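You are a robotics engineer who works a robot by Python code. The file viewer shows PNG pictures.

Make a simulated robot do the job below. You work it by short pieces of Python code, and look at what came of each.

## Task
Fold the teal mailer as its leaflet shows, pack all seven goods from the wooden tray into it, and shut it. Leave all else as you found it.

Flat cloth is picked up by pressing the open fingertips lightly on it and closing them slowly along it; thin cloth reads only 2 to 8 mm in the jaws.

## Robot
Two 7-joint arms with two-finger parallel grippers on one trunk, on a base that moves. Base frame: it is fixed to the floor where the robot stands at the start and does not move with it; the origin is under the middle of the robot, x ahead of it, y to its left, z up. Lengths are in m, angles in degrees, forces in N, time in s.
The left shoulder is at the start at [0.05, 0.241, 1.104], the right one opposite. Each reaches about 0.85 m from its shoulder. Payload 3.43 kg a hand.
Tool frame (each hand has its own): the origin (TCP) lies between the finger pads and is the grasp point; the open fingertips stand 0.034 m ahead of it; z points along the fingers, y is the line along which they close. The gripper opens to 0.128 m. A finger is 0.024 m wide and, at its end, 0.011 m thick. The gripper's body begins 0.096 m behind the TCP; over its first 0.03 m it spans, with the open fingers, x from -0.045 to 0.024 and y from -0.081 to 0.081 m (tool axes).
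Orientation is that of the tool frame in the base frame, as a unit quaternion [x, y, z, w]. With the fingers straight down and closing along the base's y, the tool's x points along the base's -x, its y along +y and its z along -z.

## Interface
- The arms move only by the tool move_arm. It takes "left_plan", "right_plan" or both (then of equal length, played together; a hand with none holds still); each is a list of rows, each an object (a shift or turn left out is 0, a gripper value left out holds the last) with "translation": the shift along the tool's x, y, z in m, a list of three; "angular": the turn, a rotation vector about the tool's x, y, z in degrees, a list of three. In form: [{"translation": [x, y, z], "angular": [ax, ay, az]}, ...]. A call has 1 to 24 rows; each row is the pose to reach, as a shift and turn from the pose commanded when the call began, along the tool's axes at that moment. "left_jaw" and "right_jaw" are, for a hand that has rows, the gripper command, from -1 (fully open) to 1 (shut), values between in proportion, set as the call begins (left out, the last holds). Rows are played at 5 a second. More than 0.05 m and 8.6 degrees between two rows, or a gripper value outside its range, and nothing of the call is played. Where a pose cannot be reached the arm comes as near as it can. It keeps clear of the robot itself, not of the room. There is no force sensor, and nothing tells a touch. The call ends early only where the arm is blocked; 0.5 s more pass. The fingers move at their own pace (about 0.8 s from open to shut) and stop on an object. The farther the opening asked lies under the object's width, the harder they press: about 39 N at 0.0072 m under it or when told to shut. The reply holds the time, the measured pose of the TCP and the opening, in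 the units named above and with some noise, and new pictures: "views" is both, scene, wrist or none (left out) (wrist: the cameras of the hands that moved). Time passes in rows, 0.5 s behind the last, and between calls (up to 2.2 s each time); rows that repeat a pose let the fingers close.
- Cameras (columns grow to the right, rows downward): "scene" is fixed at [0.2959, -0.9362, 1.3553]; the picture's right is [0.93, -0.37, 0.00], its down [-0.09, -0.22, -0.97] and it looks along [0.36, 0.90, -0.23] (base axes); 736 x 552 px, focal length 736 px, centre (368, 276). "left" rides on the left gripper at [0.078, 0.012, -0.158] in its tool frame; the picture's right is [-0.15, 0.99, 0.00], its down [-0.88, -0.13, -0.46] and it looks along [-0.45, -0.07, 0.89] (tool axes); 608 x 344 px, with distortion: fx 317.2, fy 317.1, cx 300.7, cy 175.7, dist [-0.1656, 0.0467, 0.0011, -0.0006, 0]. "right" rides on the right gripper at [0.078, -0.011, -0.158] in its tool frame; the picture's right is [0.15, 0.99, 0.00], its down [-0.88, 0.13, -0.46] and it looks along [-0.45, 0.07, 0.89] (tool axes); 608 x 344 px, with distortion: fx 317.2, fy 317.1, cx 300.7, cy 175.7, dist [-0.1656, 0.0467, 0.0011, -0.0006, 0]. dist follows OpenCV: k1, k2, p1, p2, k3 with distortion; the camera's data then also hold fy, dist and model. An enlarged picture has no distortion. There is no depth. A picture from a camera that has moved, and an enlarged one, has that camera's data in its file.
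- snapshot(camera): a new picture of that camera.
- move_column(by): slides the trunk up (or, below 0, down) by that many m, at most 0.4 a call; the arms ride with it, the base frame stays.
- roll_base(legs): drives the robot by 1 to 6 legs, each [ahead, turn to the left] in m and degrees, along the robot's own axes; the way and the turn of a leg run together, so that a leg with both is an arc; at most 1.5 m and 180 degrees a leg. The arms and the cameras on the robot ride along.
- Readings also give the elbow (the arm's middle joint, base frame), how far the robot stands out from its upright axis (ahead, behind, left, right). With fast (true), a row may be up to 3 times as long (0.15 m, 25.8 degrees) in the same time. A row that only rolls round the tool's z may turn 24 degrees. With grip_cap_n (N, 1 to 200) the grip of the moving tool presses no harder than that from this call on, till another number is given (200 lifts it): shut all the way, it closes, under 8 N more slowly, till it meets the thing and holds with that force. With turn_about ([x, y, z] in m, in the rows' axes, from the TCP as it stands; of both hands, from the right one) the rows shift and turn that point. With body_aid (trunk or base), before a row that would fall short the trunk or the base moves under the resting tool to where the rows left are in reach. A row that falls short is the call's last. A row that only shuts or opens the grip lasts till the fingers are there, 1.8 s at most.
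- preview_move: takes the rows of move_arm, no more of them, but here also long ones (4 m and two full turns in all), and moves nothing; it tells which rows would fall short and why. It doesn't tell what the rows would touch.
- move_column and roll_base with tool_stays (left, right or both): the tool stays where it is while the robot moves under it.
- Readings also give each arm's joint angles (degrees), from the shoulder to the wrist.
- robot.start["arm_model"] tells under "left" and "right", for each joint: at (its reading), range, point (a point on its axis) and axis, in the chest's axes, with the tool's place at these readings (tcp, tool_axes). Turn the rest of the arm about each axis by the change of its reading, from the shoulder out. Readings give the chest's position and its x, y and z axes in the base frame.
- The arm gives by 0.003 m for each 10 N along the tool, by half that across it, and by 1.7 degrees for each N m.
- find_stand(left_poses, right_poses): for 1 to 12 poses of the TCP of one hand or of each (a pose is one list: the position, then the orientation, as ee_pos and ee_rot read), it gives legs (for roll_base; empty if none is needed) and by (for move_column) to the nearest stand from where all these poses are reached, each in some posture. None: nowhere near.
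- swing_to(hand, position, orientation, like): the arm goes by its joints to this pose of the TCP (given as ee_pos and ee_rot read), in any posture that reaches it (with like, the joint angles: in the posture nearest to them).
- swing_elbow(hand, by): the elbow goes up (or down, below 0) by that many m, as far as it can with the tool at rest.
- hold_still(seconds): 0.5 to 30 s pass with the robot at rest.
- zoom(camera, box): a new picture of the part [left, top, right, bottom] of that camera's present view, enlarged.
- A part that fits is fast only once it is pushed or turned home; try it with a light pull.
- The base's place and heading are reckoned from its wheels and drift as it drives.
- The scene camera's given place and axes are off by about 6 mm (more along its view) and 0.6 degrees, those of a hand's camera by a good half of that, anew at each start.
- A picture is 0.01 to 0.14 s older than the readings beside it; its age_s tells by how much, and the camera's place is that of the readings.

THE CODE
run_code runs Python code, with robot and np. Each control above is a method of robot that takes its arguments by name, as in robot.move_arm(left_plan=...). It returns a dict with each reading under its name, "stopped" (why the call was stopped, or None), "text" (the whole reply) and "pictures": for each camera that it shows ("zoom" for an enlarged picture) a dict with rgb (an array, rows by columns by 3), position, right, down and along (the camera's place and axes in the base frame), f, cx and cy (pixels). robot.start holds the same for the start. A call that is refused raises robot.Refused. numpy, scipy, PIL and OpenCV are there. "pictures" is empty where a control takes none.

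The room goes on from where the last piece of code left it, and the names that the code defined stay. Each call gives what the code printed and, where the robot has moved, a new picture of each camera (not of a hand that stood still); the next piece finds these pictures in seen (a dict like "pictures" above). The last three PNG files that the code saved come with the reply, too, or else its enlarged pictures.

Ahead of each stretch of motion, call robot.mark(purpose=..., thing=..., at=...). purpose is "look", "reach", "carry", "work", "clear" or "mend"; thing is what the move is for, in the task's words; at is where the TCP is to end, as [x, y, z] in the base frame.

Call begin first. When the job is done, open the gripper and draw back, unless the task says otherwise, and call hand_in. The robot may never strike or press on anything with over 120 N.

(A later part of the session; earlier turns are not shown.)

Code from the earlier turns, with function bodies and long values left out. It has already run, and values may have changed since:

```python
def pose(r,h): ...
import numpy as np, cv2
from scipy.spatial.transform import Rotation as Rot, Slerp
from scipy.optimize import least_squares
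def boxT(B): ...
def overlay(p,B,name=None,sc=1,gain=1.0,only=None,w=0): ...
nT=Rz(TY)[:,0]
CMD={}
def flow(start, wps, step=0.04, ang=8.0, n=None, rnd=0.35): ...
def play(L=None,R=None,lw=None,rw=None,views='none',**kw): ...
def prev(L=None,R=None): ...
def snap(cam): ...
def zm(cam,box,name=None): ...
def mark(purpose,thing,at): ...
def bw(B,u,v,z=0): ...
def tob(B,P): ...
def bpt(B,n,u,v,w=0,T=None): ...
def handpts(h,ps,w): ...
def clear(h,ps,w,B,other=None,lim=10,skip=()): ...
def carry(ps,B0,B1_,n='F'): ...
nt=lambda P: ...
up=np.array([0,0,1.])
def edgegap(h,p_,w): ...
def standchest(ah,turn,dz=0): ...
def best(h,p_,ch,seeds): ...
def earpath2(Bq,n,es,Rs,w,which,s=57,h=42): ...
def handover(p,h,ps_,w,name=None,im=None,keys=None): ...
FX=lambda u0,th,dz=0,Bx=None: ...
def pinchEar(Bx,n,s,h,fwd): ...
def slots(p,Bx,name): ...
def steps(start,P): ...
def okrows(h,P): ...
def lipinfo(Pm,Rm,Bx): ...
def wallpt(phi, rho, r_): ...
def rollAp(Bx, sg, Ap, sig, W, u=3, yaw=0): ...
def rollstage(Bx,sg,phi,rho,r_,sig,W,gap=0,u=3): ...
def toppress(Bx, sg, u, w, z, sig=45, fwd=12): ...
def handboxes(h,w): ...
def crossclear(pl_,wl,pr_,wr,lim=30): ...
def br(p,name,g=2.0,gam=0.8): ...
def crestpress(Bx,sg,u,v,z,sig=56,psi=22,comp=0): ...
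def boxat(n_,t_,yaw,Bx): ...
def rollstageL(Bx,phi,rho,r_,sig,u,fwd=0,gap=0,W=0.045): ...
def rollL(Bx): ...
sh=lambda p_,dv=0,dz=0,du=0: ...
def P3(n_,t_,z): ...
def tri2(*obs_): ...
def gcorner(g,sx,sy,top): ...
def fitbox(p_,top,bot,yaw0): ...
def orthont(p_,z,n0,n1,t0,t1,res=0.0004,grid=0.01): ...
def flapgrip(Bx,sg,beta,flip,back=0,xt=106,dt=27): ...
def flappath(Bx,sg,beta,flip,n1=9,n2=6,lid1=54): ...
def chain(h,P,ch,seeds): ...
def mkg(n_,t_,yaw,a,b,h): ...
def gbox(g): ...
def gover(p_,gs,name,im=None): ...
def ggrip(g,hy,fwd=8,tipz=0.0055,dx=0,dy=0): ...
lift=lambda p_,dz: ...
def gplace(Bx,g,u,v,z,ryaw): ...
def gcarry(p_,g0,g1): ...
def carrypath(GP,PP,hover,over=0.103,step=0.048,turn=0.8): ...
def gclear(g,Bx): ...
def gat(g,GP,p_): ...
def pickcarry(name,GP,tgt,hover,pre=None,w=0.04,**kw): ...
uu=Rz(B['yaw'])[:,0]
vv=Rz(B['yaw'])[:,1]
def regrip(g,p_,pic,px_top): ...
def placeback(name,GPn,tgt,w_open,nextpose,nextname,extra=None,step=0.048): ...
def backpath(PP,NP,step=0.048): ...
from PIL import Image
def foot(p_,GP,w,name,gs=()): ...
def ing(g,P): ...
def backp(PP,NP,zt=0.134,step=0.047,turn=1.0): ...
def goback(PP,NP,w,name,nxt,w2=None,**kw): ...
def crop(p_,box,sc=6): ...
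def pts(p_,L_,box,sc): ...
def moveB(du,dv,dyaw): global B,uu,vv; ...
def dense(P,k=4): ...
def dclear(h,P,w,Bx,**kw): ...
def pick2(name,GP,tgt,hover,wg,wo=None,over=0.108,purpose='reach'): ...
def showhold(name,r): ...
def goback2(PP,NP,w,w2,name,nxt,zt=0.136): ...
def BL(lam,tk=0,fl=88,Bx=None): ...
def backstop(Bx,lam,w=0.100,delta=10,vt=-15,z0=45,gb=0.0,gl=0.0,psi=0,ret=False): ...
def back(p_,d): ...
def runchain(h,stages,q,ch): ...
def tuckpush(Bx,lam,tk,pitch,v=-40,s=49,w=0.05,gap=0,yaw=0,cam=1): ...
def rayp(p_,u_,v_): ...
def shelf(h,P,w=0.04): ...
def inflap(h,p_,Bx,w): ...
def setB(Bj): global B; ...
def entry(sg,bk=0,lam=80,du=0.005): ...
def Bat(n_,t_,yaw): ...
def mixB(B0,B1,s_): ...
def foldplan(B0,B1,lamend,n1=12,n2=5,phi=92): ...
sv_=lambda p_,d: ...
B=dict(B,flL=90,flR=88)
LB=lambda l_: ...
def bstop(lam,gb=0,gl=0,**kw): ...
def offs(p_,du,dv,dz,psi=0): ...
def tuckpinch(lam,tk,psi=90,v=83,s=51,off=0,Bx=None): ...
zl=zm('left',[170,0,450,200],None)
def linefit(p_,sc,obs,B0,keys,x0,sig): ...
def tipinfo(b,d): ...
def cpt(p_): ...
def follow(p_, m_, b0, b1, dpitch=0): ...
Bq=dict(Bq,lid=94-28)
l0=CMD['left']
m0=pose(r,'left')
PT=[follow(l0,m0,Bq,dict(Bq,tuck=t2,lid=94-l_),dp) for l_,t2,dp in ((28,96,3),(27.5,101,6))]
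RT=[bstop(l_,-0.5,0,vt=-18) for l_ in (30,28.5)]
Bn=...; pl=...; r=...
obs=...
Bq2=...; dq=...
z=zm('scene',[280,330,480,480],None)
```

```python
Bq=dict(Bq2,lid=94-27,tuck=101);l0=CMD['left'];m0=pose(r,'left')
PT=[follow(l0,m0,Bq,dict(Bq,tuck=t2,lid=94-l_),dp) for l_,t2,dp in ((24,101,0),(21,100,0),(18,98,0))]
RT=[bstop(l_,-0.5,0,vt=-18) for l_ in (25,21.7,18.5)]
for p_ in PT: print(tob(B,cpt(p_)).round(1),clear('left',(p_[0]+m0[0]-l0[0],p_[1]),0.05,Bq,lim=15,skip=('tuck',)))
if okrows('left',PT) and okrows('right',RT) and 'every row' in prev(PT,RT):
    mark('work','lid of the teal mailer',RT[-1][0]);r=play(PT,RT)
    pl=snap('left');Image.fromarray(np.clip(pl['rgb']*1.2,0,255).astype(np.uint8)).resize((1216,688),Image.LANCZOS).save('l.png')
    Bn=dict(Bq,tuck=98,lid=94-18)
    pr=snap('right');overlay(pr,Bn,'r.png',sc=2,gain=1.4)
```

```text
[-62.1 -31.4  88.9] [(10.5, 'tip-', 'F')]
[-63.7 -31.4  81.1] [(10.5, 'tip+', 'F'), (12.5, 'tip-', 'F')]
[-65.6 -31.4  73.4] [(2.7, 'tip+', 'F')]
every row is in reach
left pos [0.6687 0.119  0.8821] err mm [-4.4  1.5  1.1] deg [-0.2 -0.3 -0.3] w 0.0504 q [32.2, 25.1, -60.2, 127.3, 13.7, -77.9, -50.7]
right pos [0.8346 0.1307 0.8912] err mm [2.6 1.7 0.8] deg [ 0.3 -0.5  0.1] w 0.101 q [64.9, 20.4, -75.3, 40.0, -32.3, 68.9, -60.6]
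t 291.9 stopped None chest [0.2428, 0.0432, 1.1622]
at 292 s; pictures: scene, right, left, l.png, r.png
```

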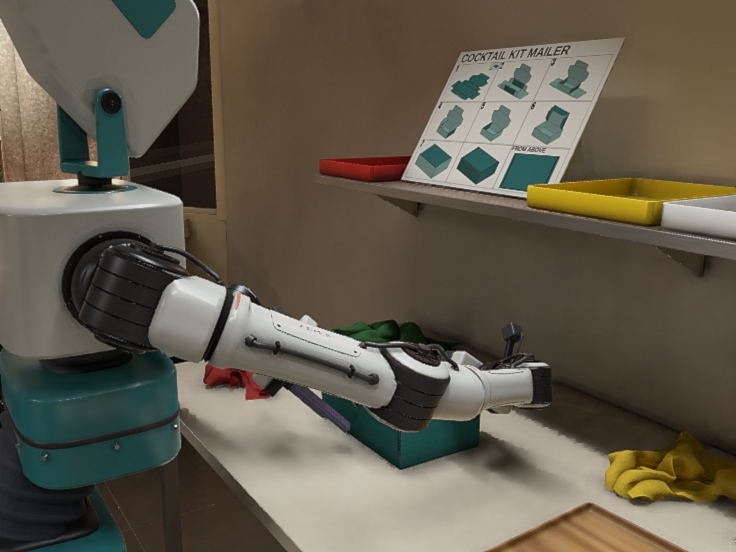

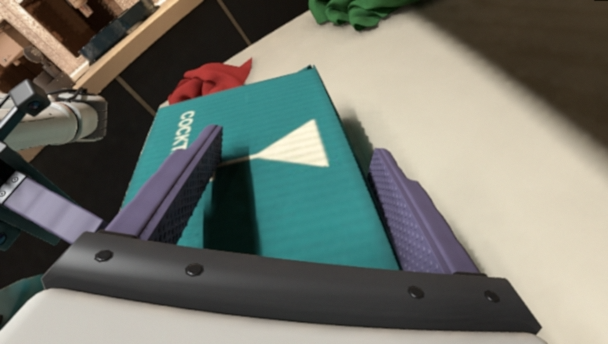

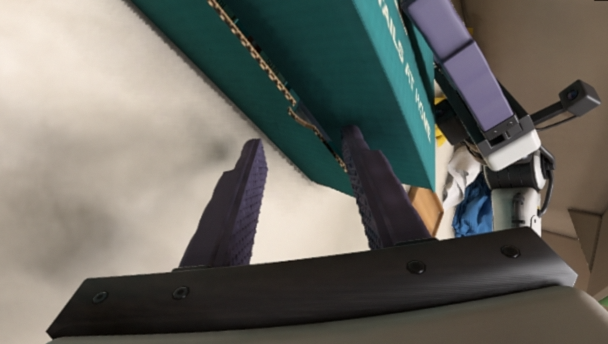

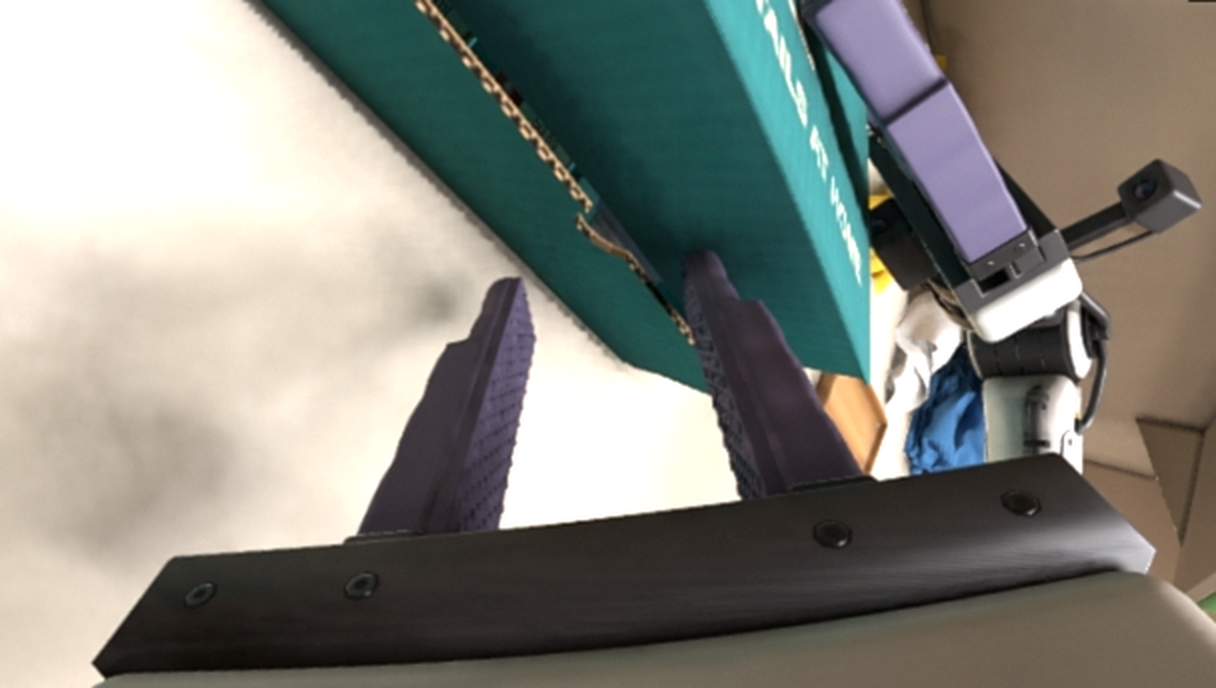

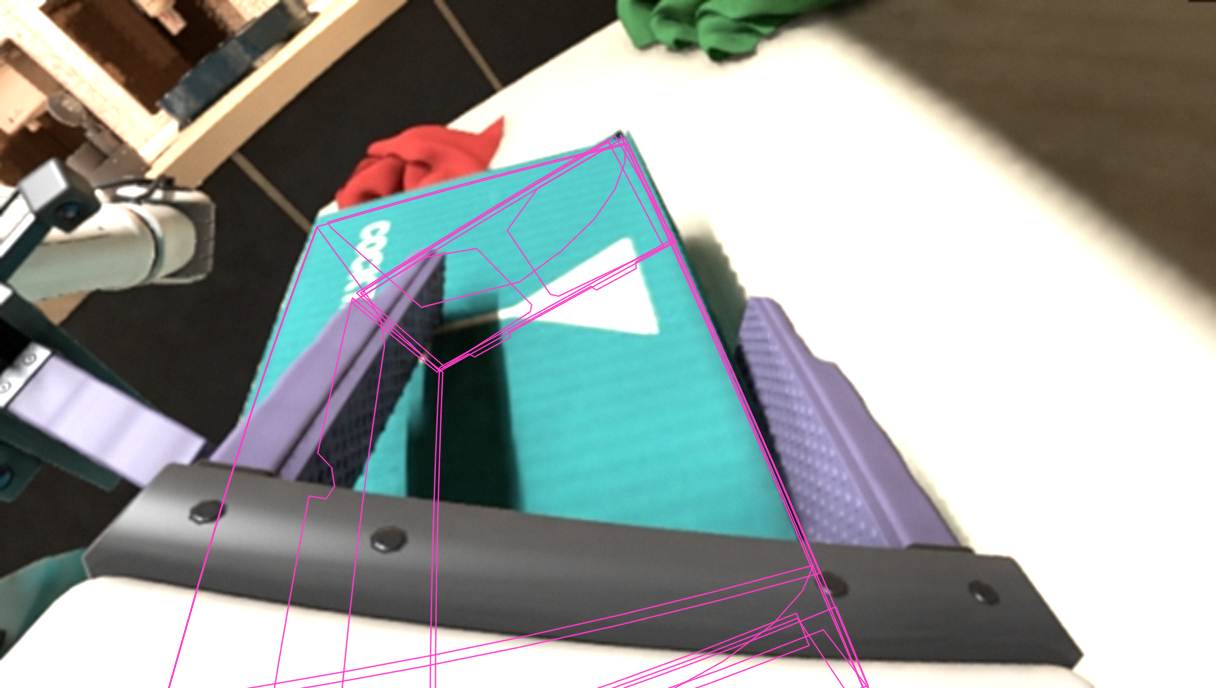

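```python
moveB(2.5,0,0)
l0=CMD['left'];r0=CMD['right']
RT=[r0,r0]+[carry(r0,BL(18.5),BL(l_),'lid') for l_ in (14,9,4,-0.5)]
PT=[lift(back(l0,0.010),0.002),lift(back(l0,0.030),0.008),lift(back(l0,0.042),0.02)]
PT+=[PT[-1]]*3
print([clear('right',p_,0.1,BL(l_,85),lim=12)[:4] for p_,l_ in zip(RT[2:],(14,9,4,-0.5))],[np.round(nt(back(p_,0.236)[0]),2).tolist() for p_ in (RT[-1],PT[-1])])
if okrows('left',PT) and okrows('right',RT) and 'every row' in prev(PT,RT):
    mark('work','lid of the teal mailer',RT[-1][0]);r=play(PT,RT)
    Bn=BL(0,85,87)
    pl=snap('left');Image.fromarray(np.clip(pl['rgb']*1.2,0,255).astype(np.uint8)).resize((1216,688),Image.LANCZOS).save('l.png')
    pr=snap('right');overlay(pr,Bn,'r.png',sc=2,gain=1.2)
```

```text
[[(-4.4, 'fin+', 'B'), (-4.1, 'fin+', 'eBR'), (-1.6, 'fin+', 'flR'), (-1.6, 'fin+', 'lid')], [(-4.2, 'fin+', 'B'), (-4.0, 'fin+', 'eBR'), (-1.6, 'fin+', 'flR'), (-1.6, 'fin+', 'lid')], [(-4.1, 'fin+', 'B'), (-3.8, 'fin+', 'eBR'), (-1.6, 'fin+', 'flR'), (-1.6, 'fin+', 'lid')], [(-3.9, 'fin+', 'B'), (-3.7, 'fin+', 'eBR'), (-1.6, 'fin+', 'flR'), (-1.6, 'fin+', 'lid')]] [[0.82, -0.26, 0.94], [0.51, 0.1, 1.09]]
every row is in reach
left pos [0.6418 0.1302 0.9272] err mm [-2.5  0.7 -1.9] deg [-0.1 -0.2 -0.1] w 0.0504 q [35.0, 25.9, -57.1, 136.5, 18.2, -88.2, -49.2]
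right pos [0.8307 0.131  0.8791] err mm [2.1 2.8 0.9] deg [ 0.4  0.5 -0.2] w 0.1006 q [60.6, 25.8, -73.8, 51.4, -32.1, 58.5, -77.5]
t 293.4 stopped None chest [0.2444, 0.0441, 1.1613]
at 293 s; pictures: scene, right, left, l.png, r.png
```

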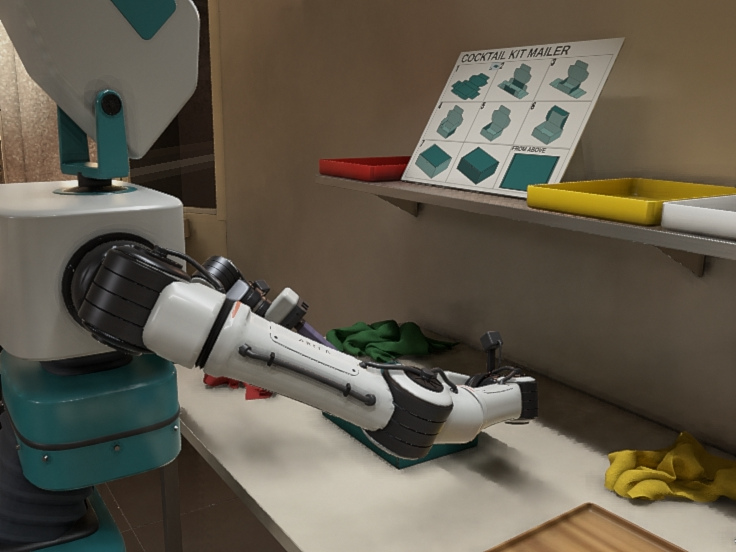

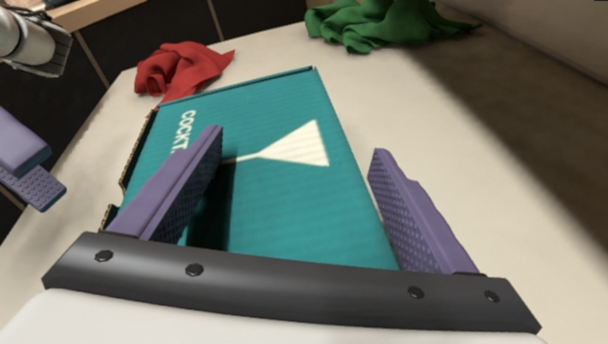

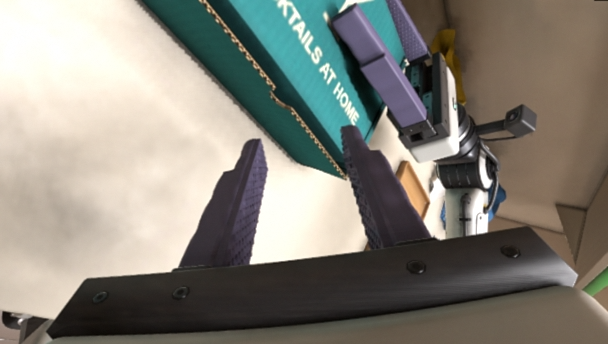

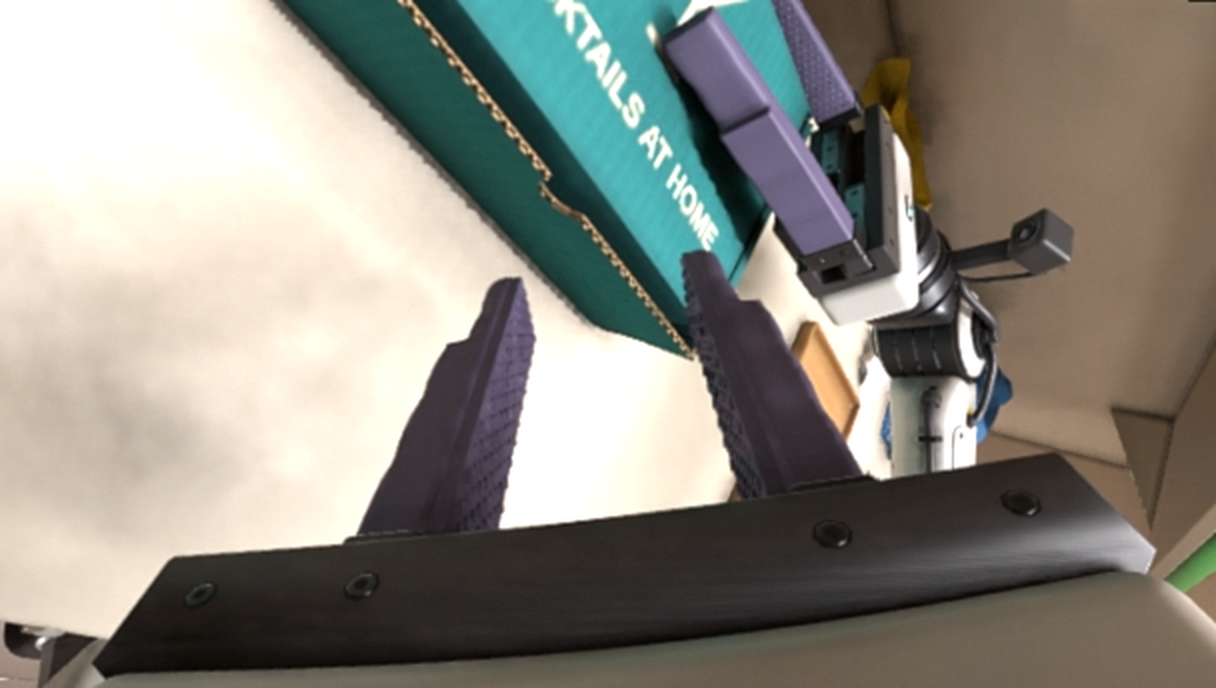

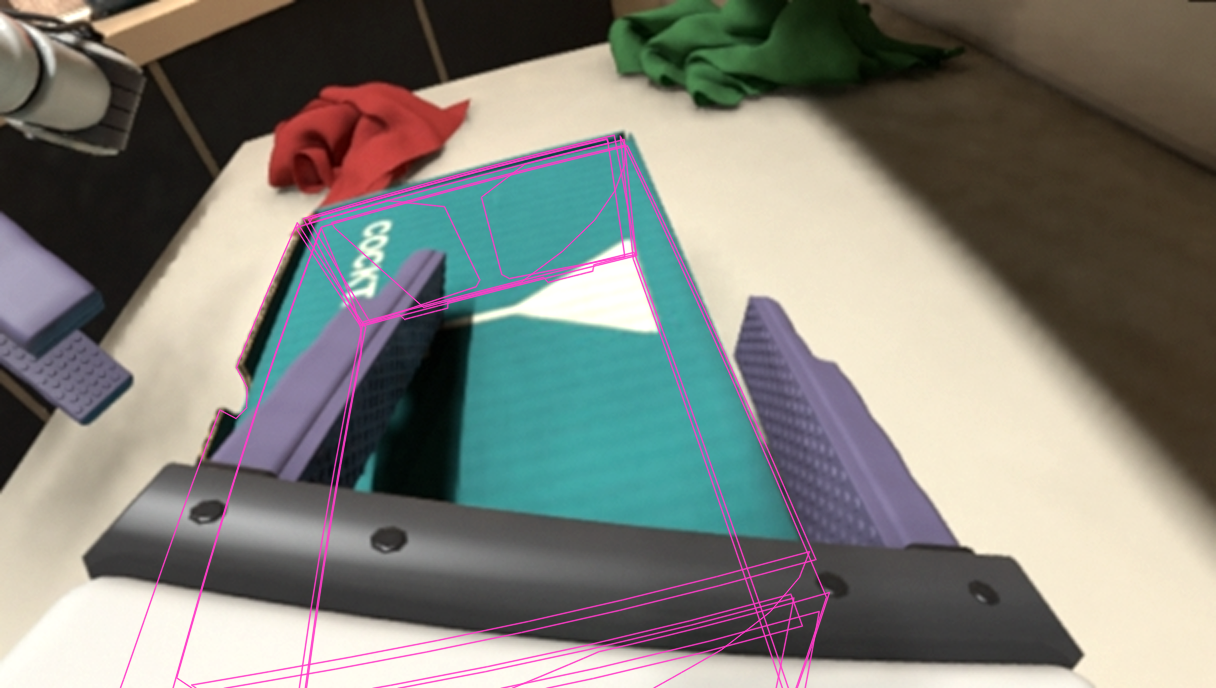

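```python
zr=zm('right',[110,60,250,150],None);Image.fromarray(np.clip(zr['rgb']*1.3,0,255).astype(np.uint8)).resize((1216,688),Image.LANCZOS).save('r.png')
zl=zm('left',[190,0,430,190],None);Image.fromarray(np.clip(zl['rgb']*1.3,0,255).astype(np.uint8)).resize((1216,688),Image.LANCZOS).save('l.png')
obs=[('tuck',(305.5,-100),(305.5,100),-3,[(447,0),(560,150),(686,312)]),('F',(-152,-110),(-152,110),-1.5,[(403,0),(548,176),(692,355)]),('F',(-79.5,-110),(-79.5,110),-3,[(280,0),(450,175),(595,325)]),('F',(-80,-119.5),(-152,-119.5),-3,[(603,329),(688,358)])]
Bq2,dq=linefit(pl,2,obs,BL(0,85,87),['lam','tk','du','dv','dz','F'],[0,85,0,0,0,86],[10,1,3,3,1,1])
```

```text
{'lam': -2.4, 'tk': 85.0, 'du': 1.0, 'dv': -6.5, 'dz': 0.8, 'F': 85.1} [1.2, -0.7, -0.9, 1.2, -0.2, -1.7, 1.5, 0.2, -1.1, 0.7, 0.3, -0.1, 0.0, 0.2, -1.1, 0.4, -0.5]
at 293 s; pictures: r.png, l.png
```

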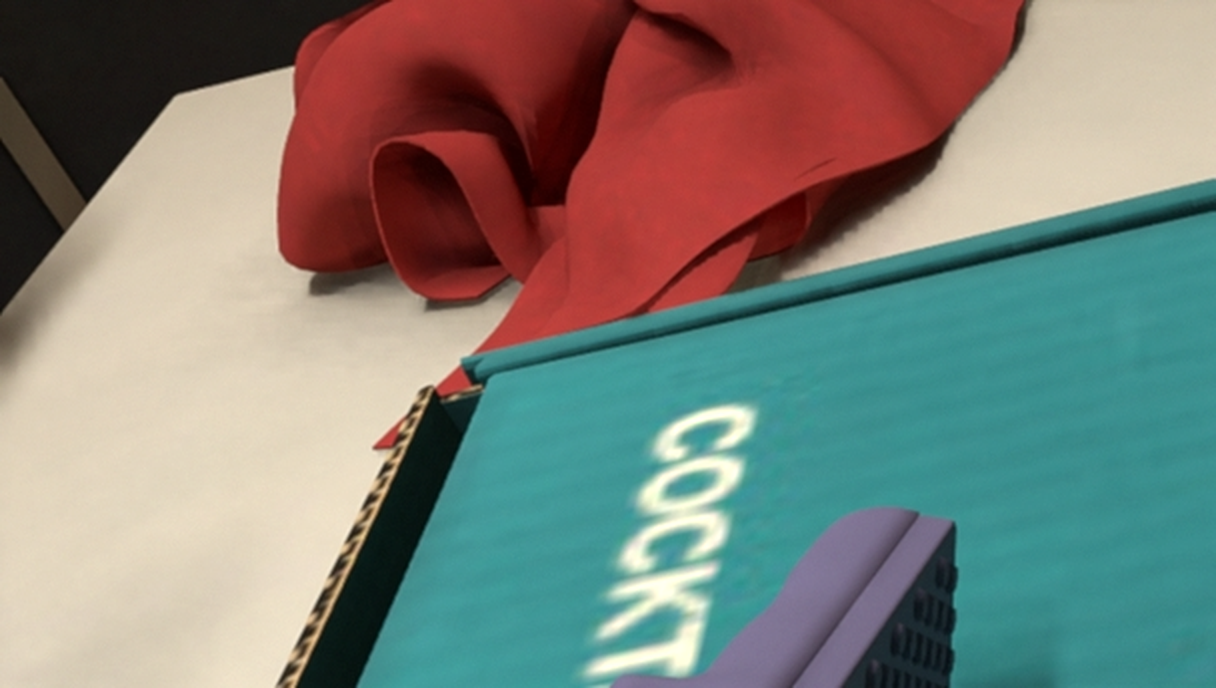

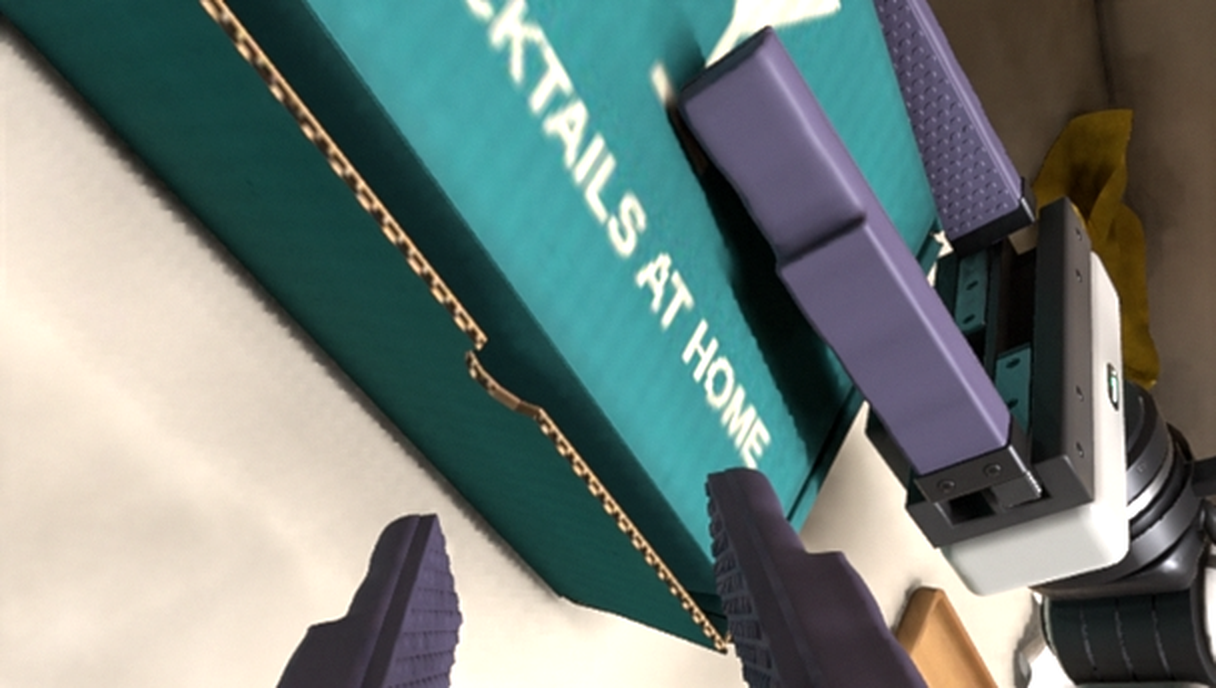

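```python
r0=CMD['right']
home=carry(r0,BL(0),BL(-1.5),'lid')
mark('work','lid of the teal mailer',home[0]);r=play(None,[home])
zr=zm('right',[110,60,250,150],None);a1=np.clip(zr['rgb']*1.3,0,255).astype(np.uint8)
zl=zm('left',[190,0,430,190],None);b1=np.clip(zl['rgb']*1.3,0,255).astype(np.uint8)
off1=offs(r0,4,0,6);off2=offs(r0,8,-8,26)
mark('clear','lid of the teal mailer',off2[0]);r=play(None,[off1,off2])
zr=zm('right',[110,40,250,130],None);a2=np.clip(zr['rgb']*1.3,0,255).astype(np.uint8)
zl=zm('left',[190,0,430,190],None);b2=np.clip(zl['rgb']*1.3,0,255).astype(np.uint8)
Image.fromarray(np.vstack([a1,a2])).resize((1064,1211),Image.LANCZOS).save('r.png');Image.fromarray(np.vstack([b1,b2])).resize((1064,1211),Image.LANCZOS).save('l.png')
```

```text
left pos [0.6418 0.1304 0.927 ] err mm [-2.5  0.9 -2.1] deg [ 0.1 -0.   0. ] w 0.0504 q [35.0, 25.9, -57.1, 136.5, 18.2, -88.2, -49.2]
right pos [0.8291 0.1313 0.8784] err mm [0.6 3.1 1.2] deg [ 0.4  0.1 -0. ] w 0.1006 q [60.2, 26.0, -73.4, 52.0, -32.5, 57.9, -79.2]
t 294.1 stopped None chest [0.2444, 0.0442, 1.1613]
left pos [0.642  0.1304 0.927 ] err mm [-2.3  0.9 -2.1] deg [-0.1 -0.2 -0. ] w 0.0504 q [35.0, 25.9, -57.1, 136.5, 18.2, -88.2, -49.2]
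right pos [0.8388 0.1231 0.9036] err mm [ 0.6  1.  -0.6] deg [ 0.1 -0.  -0.1] w 0.1 q [63.2, 27.1, -73.7, 52.4, -32.8, 59.6, -75.0]
t 294.9 stopped None chest [0.2446, 0.0442, 1.1613]
at 295 s; pictures: scene, right, r.png, l.png
```

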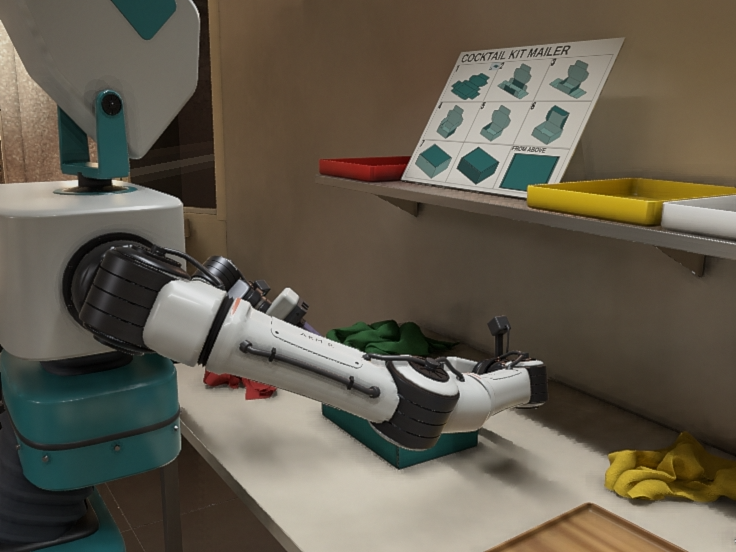

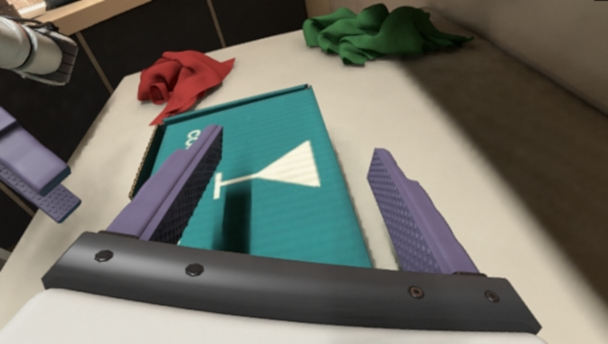

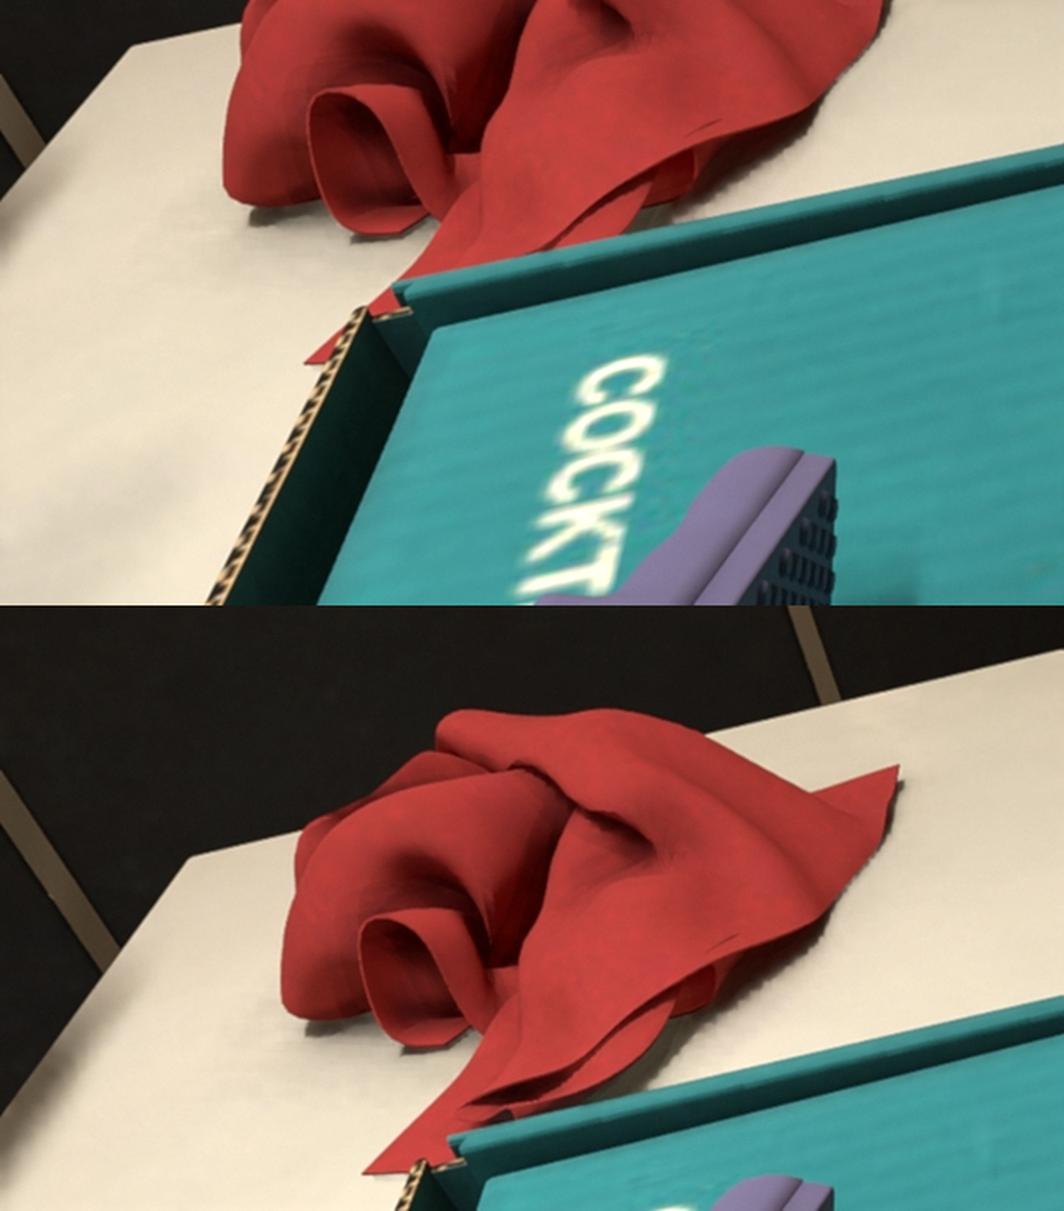

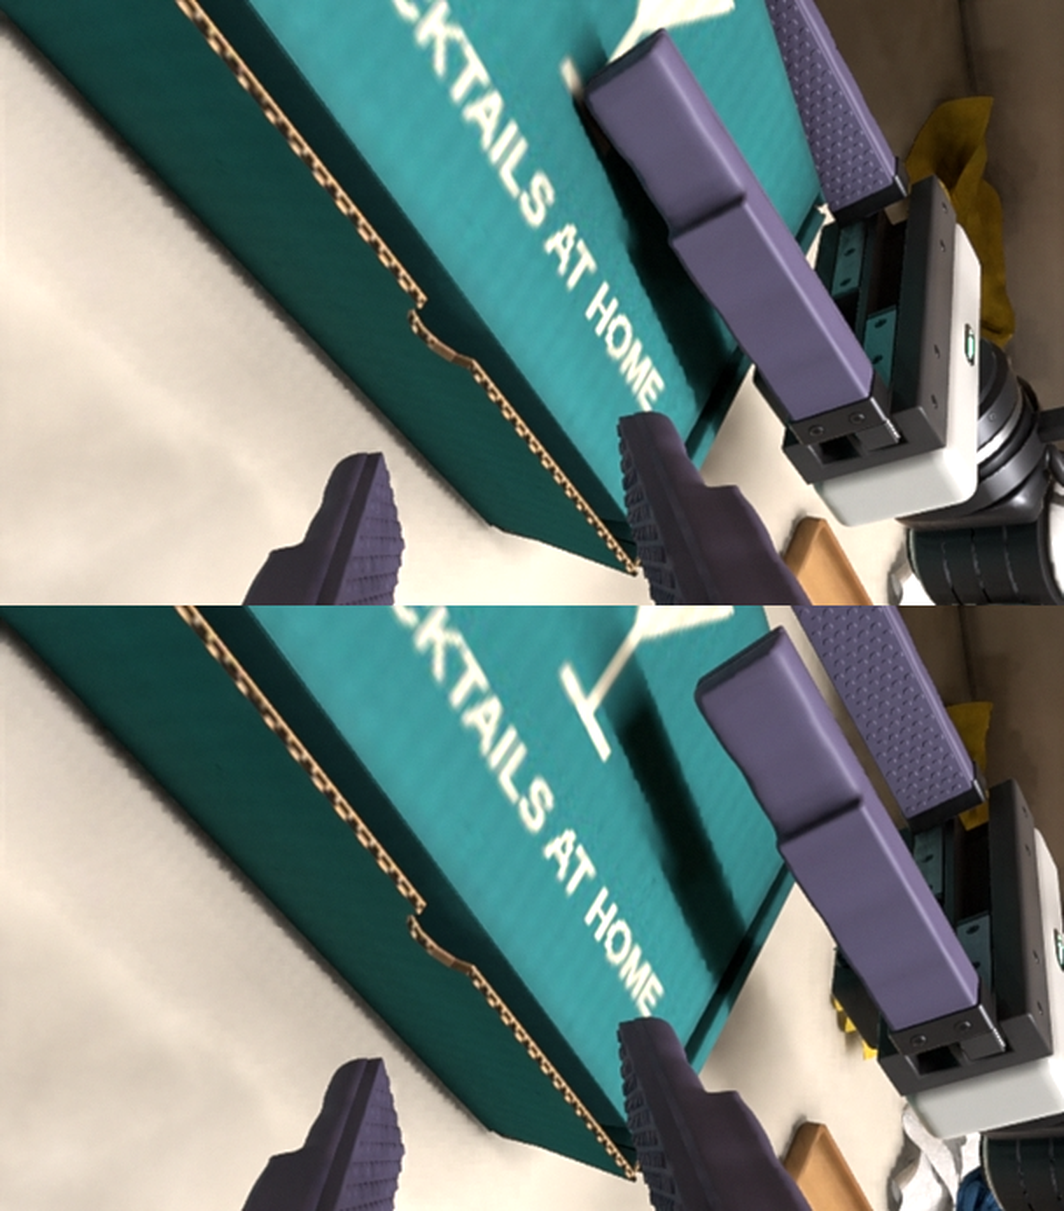

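```python
print(CMD)
print(B)
s=robot.snapshot(camera='scene')
print(s['text'][:2500])
from PIL import Image
Image.fromarray(s['pictures']['scene']['rgb']).save('s.png')
s=robot.snapshot(camera='left')
Image.fromarray(s['pictures']['left']['rgb']).save('l.png')
s=robot.snapshot(camera='right')
Image.fromarray(s['pictures']['right']['rgb']).save('r.png')
```

```text
{'left': (array([0.6443, 0.1295, 0.9291]), array([[ 0.3859,  0.6173,  0.6856],
       [ 0.9225, -0.2582, -0.2868],
       [-0.    ,  0.7431, -0.6691]])), 'right': (array([0.8382, 0.1221, 0.9042]), array([[ 0.3011,  0.9471, -0.1107],
       [ 0.2973,  0.0171,  0.9546],
       [ 0.9061, -0.3204, -0.2764]]))}
{'x': np.float64(0.7756932283252347), 'y': np.float64(0.15613744283981518), 'z': 0.8035, 'yaw': np.float64(12.3), 'F': np.float64(85.82852468464598), 'B': 86, 'lid': 42, 'flR': 88, 'eBR': 90, 'eFR': 90, 'oR': 90, 'iR': 95, 'eBL': 90, 'eFL': 90, 'sR': 85, 'oL': 90, 'sL': 85, 'iL': 95, 'flL': 90}
taken
at 295 s; pictures: s.png, l.png, r.png
```

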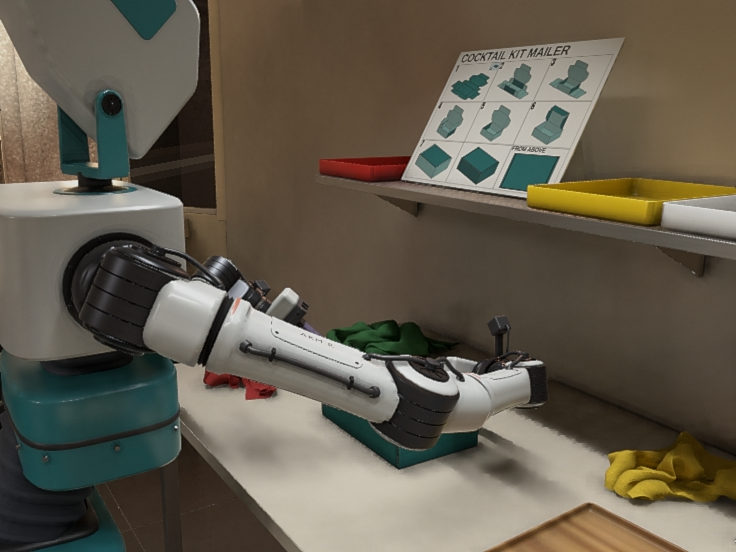

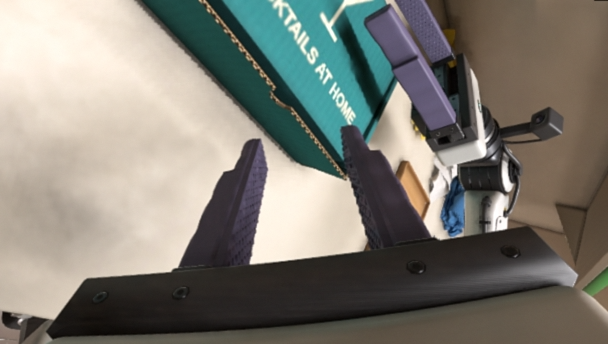

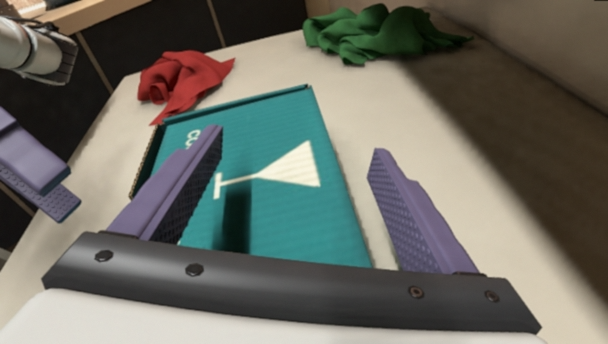

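```python
z=robot.zoom(camera='scene',box=[400,130,590,200]);Image.fromarray(z['pictures']['zoom']['rgb']).save('z1.png')
z=robot.zoom(camera='left',box=[130,0,430,200]);Image.fromarray(z['pictures']['zoom']['rgb']).save('z2.png')
z=robot.zoom(camera='right',box=[110,60,400,280]);Image.fromarray(z['pictures']['zoom']['rgb']).save('z3.png')
print(uu,vv,nT)
```

```text
[0.977 0.213 0.   ] [-0.213  0.977  0.   ] [0.9803 0.1973 0.    ]
at 295 s; pictures: z1.png, z2.png, z3.png
```

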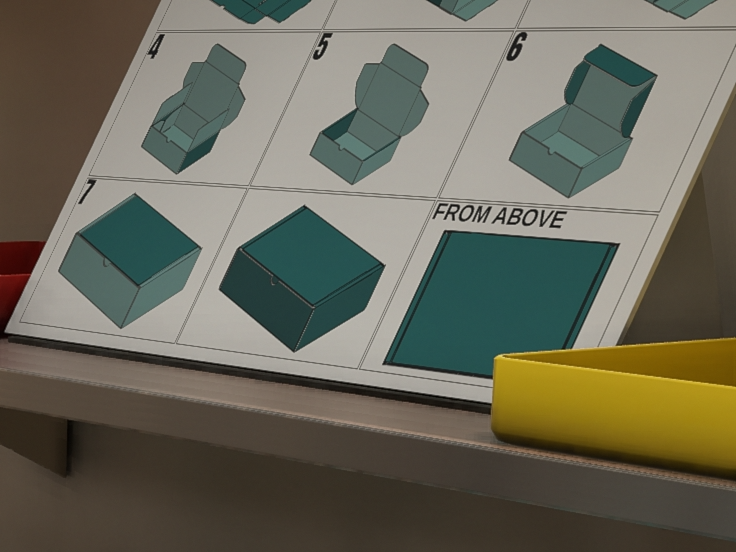

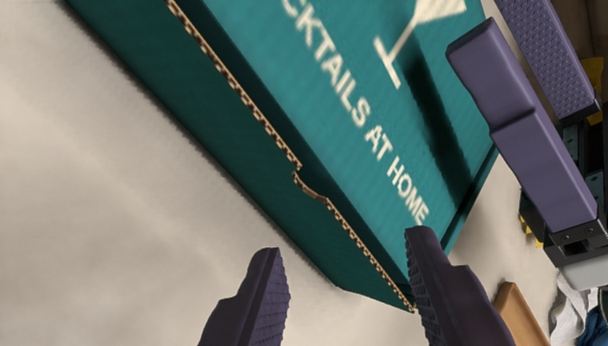

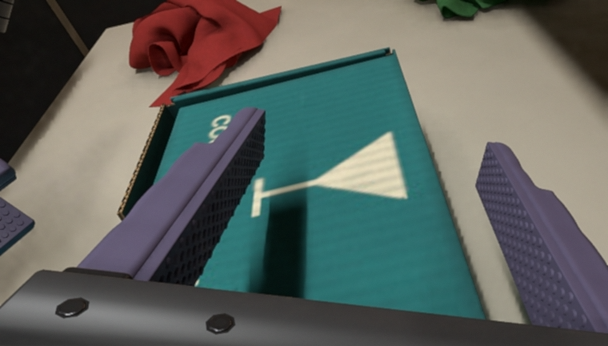

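```python
R0=CMD['right'];L0=CMD['left']
def show(p): return np.round(p[0],3)
WR=[offs(R0,-15,-45,35,-6),offs(R0,-70,-150,70,-20),offs(R0,-130,-260,85,-35)]
WL=[offs(L0,-5,35,25,3),offs(L0,-5,110,60,10),offs(L0,0,180,85,18)]
PR=flow(R0,WR);n=len(PR)
PL=flow(L0,WL,n=n)
print(n,len(PL),okrows('right',PR),okrows('left',PL),show(PR[-1]),show(PL[-1]))
print('shelf',shelf('right',PR,0.128),shelf('left',PL,0.128))
print(dclear('right',PR,0.128,BL(0,85,87)));print(dclear('left',PL,0.128,BL(0,85,87)))
print(prev(PL,PR))
for a,b in zip(PL,PR):
    A=np.vstack(list(handpts('left',a,0.128).values()));Bq=np.vstack(list(handpts('right',b,0.128).values()))
    from scipy.spatial import cKDTree
    print(round(cKDTree(A).query(Bq)[0].min()*1e3),round(A[:,2].min(),3),round(Bq[:,2].min(),3),np.round((a[0]-a[1][:,2]*0.25),3),np.round((b[0]-b[1][:,2]*0.25),3))
```

```text
8 8 True True [ 0.747 -0.156  0.989] [0.604 0.298 1.014]
shelf 123.5 230.1
[]
[]
left hand would fall short: row 3, 4, 5, 6, 7, 8 (row 3: joint 4 at its end (1 is at the shoulder); short by 0.013 m and 1.0 degrees; the last pose is in reach with the trunk moved by -0.15 m; with body_aid the robot looks for a place from which the rows are in reach)
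left hand would fall short: row 3, 4, 5, 6, 7, 8 (row 3: joint 4 at its end (1 is at the shoulder); short by 0.013 m and 1.0 degrees; the last pose is in reach with the trunk moved by -0.15 m; with body_aid the robot looks for a place from which the rows are in reach)
58 0.865 0.883 [0.463 0.214 1.111] [ 0.844 -0.149  0.996]
70 0.878 0.899 [0.455 0.228 1.124] [ 0.817 -0.182  1.013]
101 0.889 0.911 [0.447 0.242 1.135] [ 0.787 -0.216  1.024]
147 0.899 0.922 [0.44  0.257 1.145] [ 0.757 -0.249  1.035]
199 0.91 0.93 [0.434 0.272 1.155] [ 0.726 -0.28   1.043]
254 0.919 0.936 [0.428 0.286 1.164] [ 0.695 -0.311  1.049]
311 0.927 0.94 [0.423 0.299 1.173] [ 0.664 -0.34   1.054]
369 0.936 0.945 [0.419 0.313 1.181] [ 0.633 -0.367  1.058]
at 295 s; pictures: scene
```

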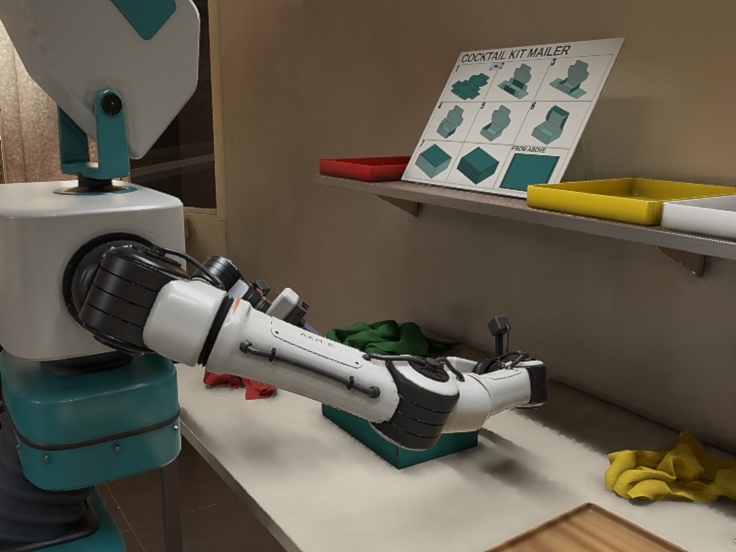

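```python
WL=[offs(L0,3,35,22,-3),offs(L0,12,110,55,-8),offs(L0,18,180,80,-14)]
PL=flow(L0,WL,n=n)
print(okrows('left',PL),show(PL[-1]),shelf('left',PL,0.128),dclear('left',PL,0.128,BL(0,85,87)))
print(prev(PL,PR))
for a,b in zip(PL,PR):
    A=np.vstack(list(handpts('left',a,0.128).values()));Bq=np.vstack(list(handpts('right',b,0.128).values()))
    print(round(cKDTree(A).query(Bq)[0].min()*1e3),round(A[:,2].min(),3),round(Bq[:,2].min(),3),np.round((a[0]-a[1][:,2]*0.25),3))
print(dclear('left',[L0,PL[0]],0.128,BL(0,85,87)),dclear('right',[R0,PR[0]],0.128,BL(0,85,87)))
A=np.vstack(list(handpts('left',L0,0.128).values()));Bq=np.vstack(list(handpts('right',R0,0.128).values()))
print(cKDTree(A).query(Bq)[0].min(),A[:,2].min(),Bq[:,2].min())
```

```text
True [0.627 0.315 1.009] 222.6 []
every row is in reach
every row is in reach
54 0.864 0.883 [0.473 0.228 1.11 ]
65 0.876 0.899 [0.473 0.255 1.121]
95 0.886 0.911 [0.473 0.283 1.132]
140 0.896 0.922 [0.474 0.31  1.142]
189 0.905 0.93 [0.474 0.338 1.151]
241 0.914 0.936 [0.475 0.367 1.16 ]
295 0.922 0.94 [0.476 0.397 1.168]
349 0.931 0.945 [0.478 0.426 1.176]
[] []
0.051132980922240646 0.8506438522089309 0.8598717622214505
at 295 s; pictures: scene
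```

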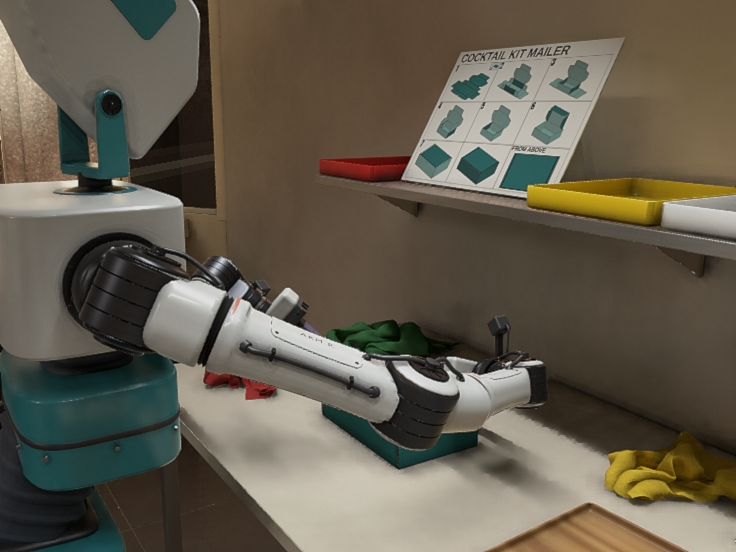

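```python
mark('clear','teal mailer',PR[-1][0])
r=play(PL,PR,0.128,0.128)
print(r['stopped']);print(r['text'][:1500])
```

```text
left pos [0.6277 0.3155 1.0095] err mm [1.2 0.9 0.4] deg [ 0.1  0.  -0.1] w 0.1275 q [27.6, 70.3, -18.7, 134.6, 81.3, -61.5, -86.2]
right pos [ 0.7486 -0.1547  0.9892] err mm [1.4 1.2 0. ] deg [-0.1 -0.2 -0. ] w 0.1279 q [41.7, 95.2, -65.1, 114.9, 2.3, 27.6, -89.1]
t 297.3 stopped None chest [0.2434, 0.0436, 1.1592]
None
time_s: 297.3
left_ee_pos: [0.6277, 0.3155, 1.0095]
left_ee_rot: [0.817, 0.409, 0.182, 0.363]
left_grip_width: 0.1275
left_joint angles: [27.6, 70.3, -18.7, 134.6, 81.3, -61.5, -86.2]
left_elbow: [0.2579, 0.5886, 1.0713]
right_ee_pos: [0.7486, -0.1547, 0.9892]
right_ee_rot: [0.745, 0.288, 0.458, -0.39]
right_grip_width: 0.1279
right_joint angles: [41.7, 95.2, -65.1, 114.9, 2.3, 27.6, -89.1]
right_elbow: [0.4009, -0.4873, 1.1712]
left joints allow a turn about the tool's z of: [80.0, -260.0]
right joints allow a turn about the tool's z of: [310.0, -80.0]
trunk travel left (down, up): [-0.332, 0.069]
robot x, y, heading: [0.2439, 0.0447, 11.2]
stands out: [0.533, 0.28, 0.603, 0.61]
chest position: [0.2434, 0.0436, 1.1592]
chest axes: [[0.9812, 0.1932, 0.0], [-0.1932, 0.9812, 0.0], [0.0, 0.0, 1.0]]
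at 297 s; pictures: scene, right, left
```

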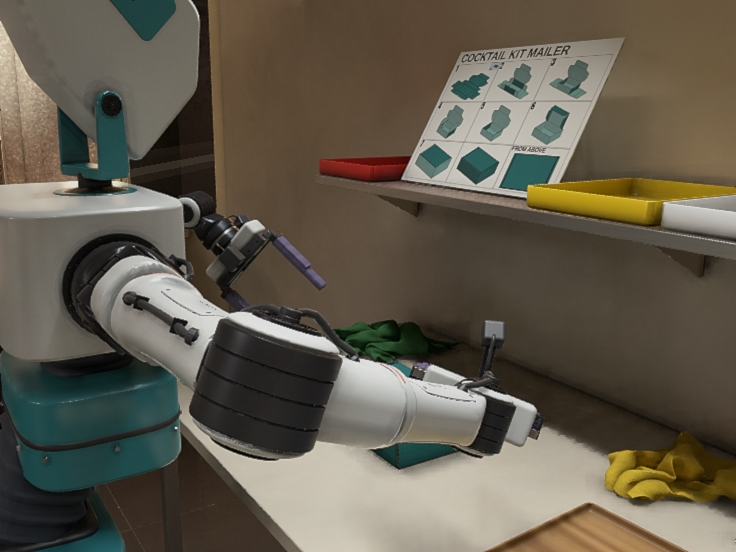

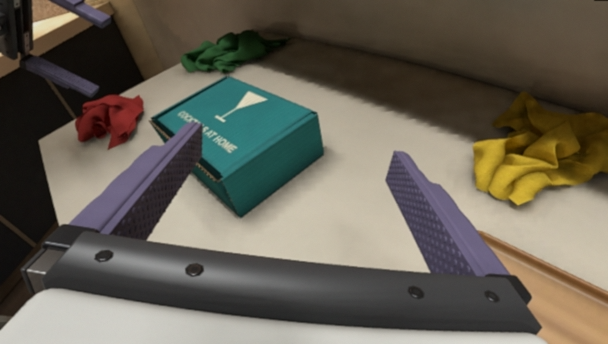

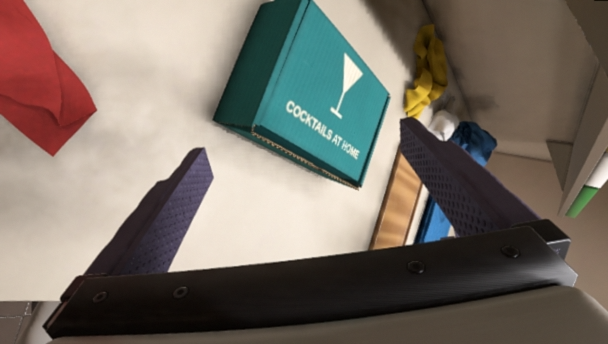

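```python
z=robot.zoom(camera='left',box=[170,0,440,200]);Image.fromarray(z['pictures']['zoom']['rgb']).save('z1.png')
z=robot.zoom(camera='right',box=[120,60,360,230]);Image.fromarray(z['pictures']['zoom']['rgb']).save('z2.png')
s=robot.snapshot(camera='scene')
a=robot.start['pictures']['scene']['rgb'];b=s['pictures']['scene']['rgb']
Image.fromarray(np.hstack([a,b])).save('cmp.png')
```

```text
at 297 s; pictures: z1.png, z2.png, cmp.png
```

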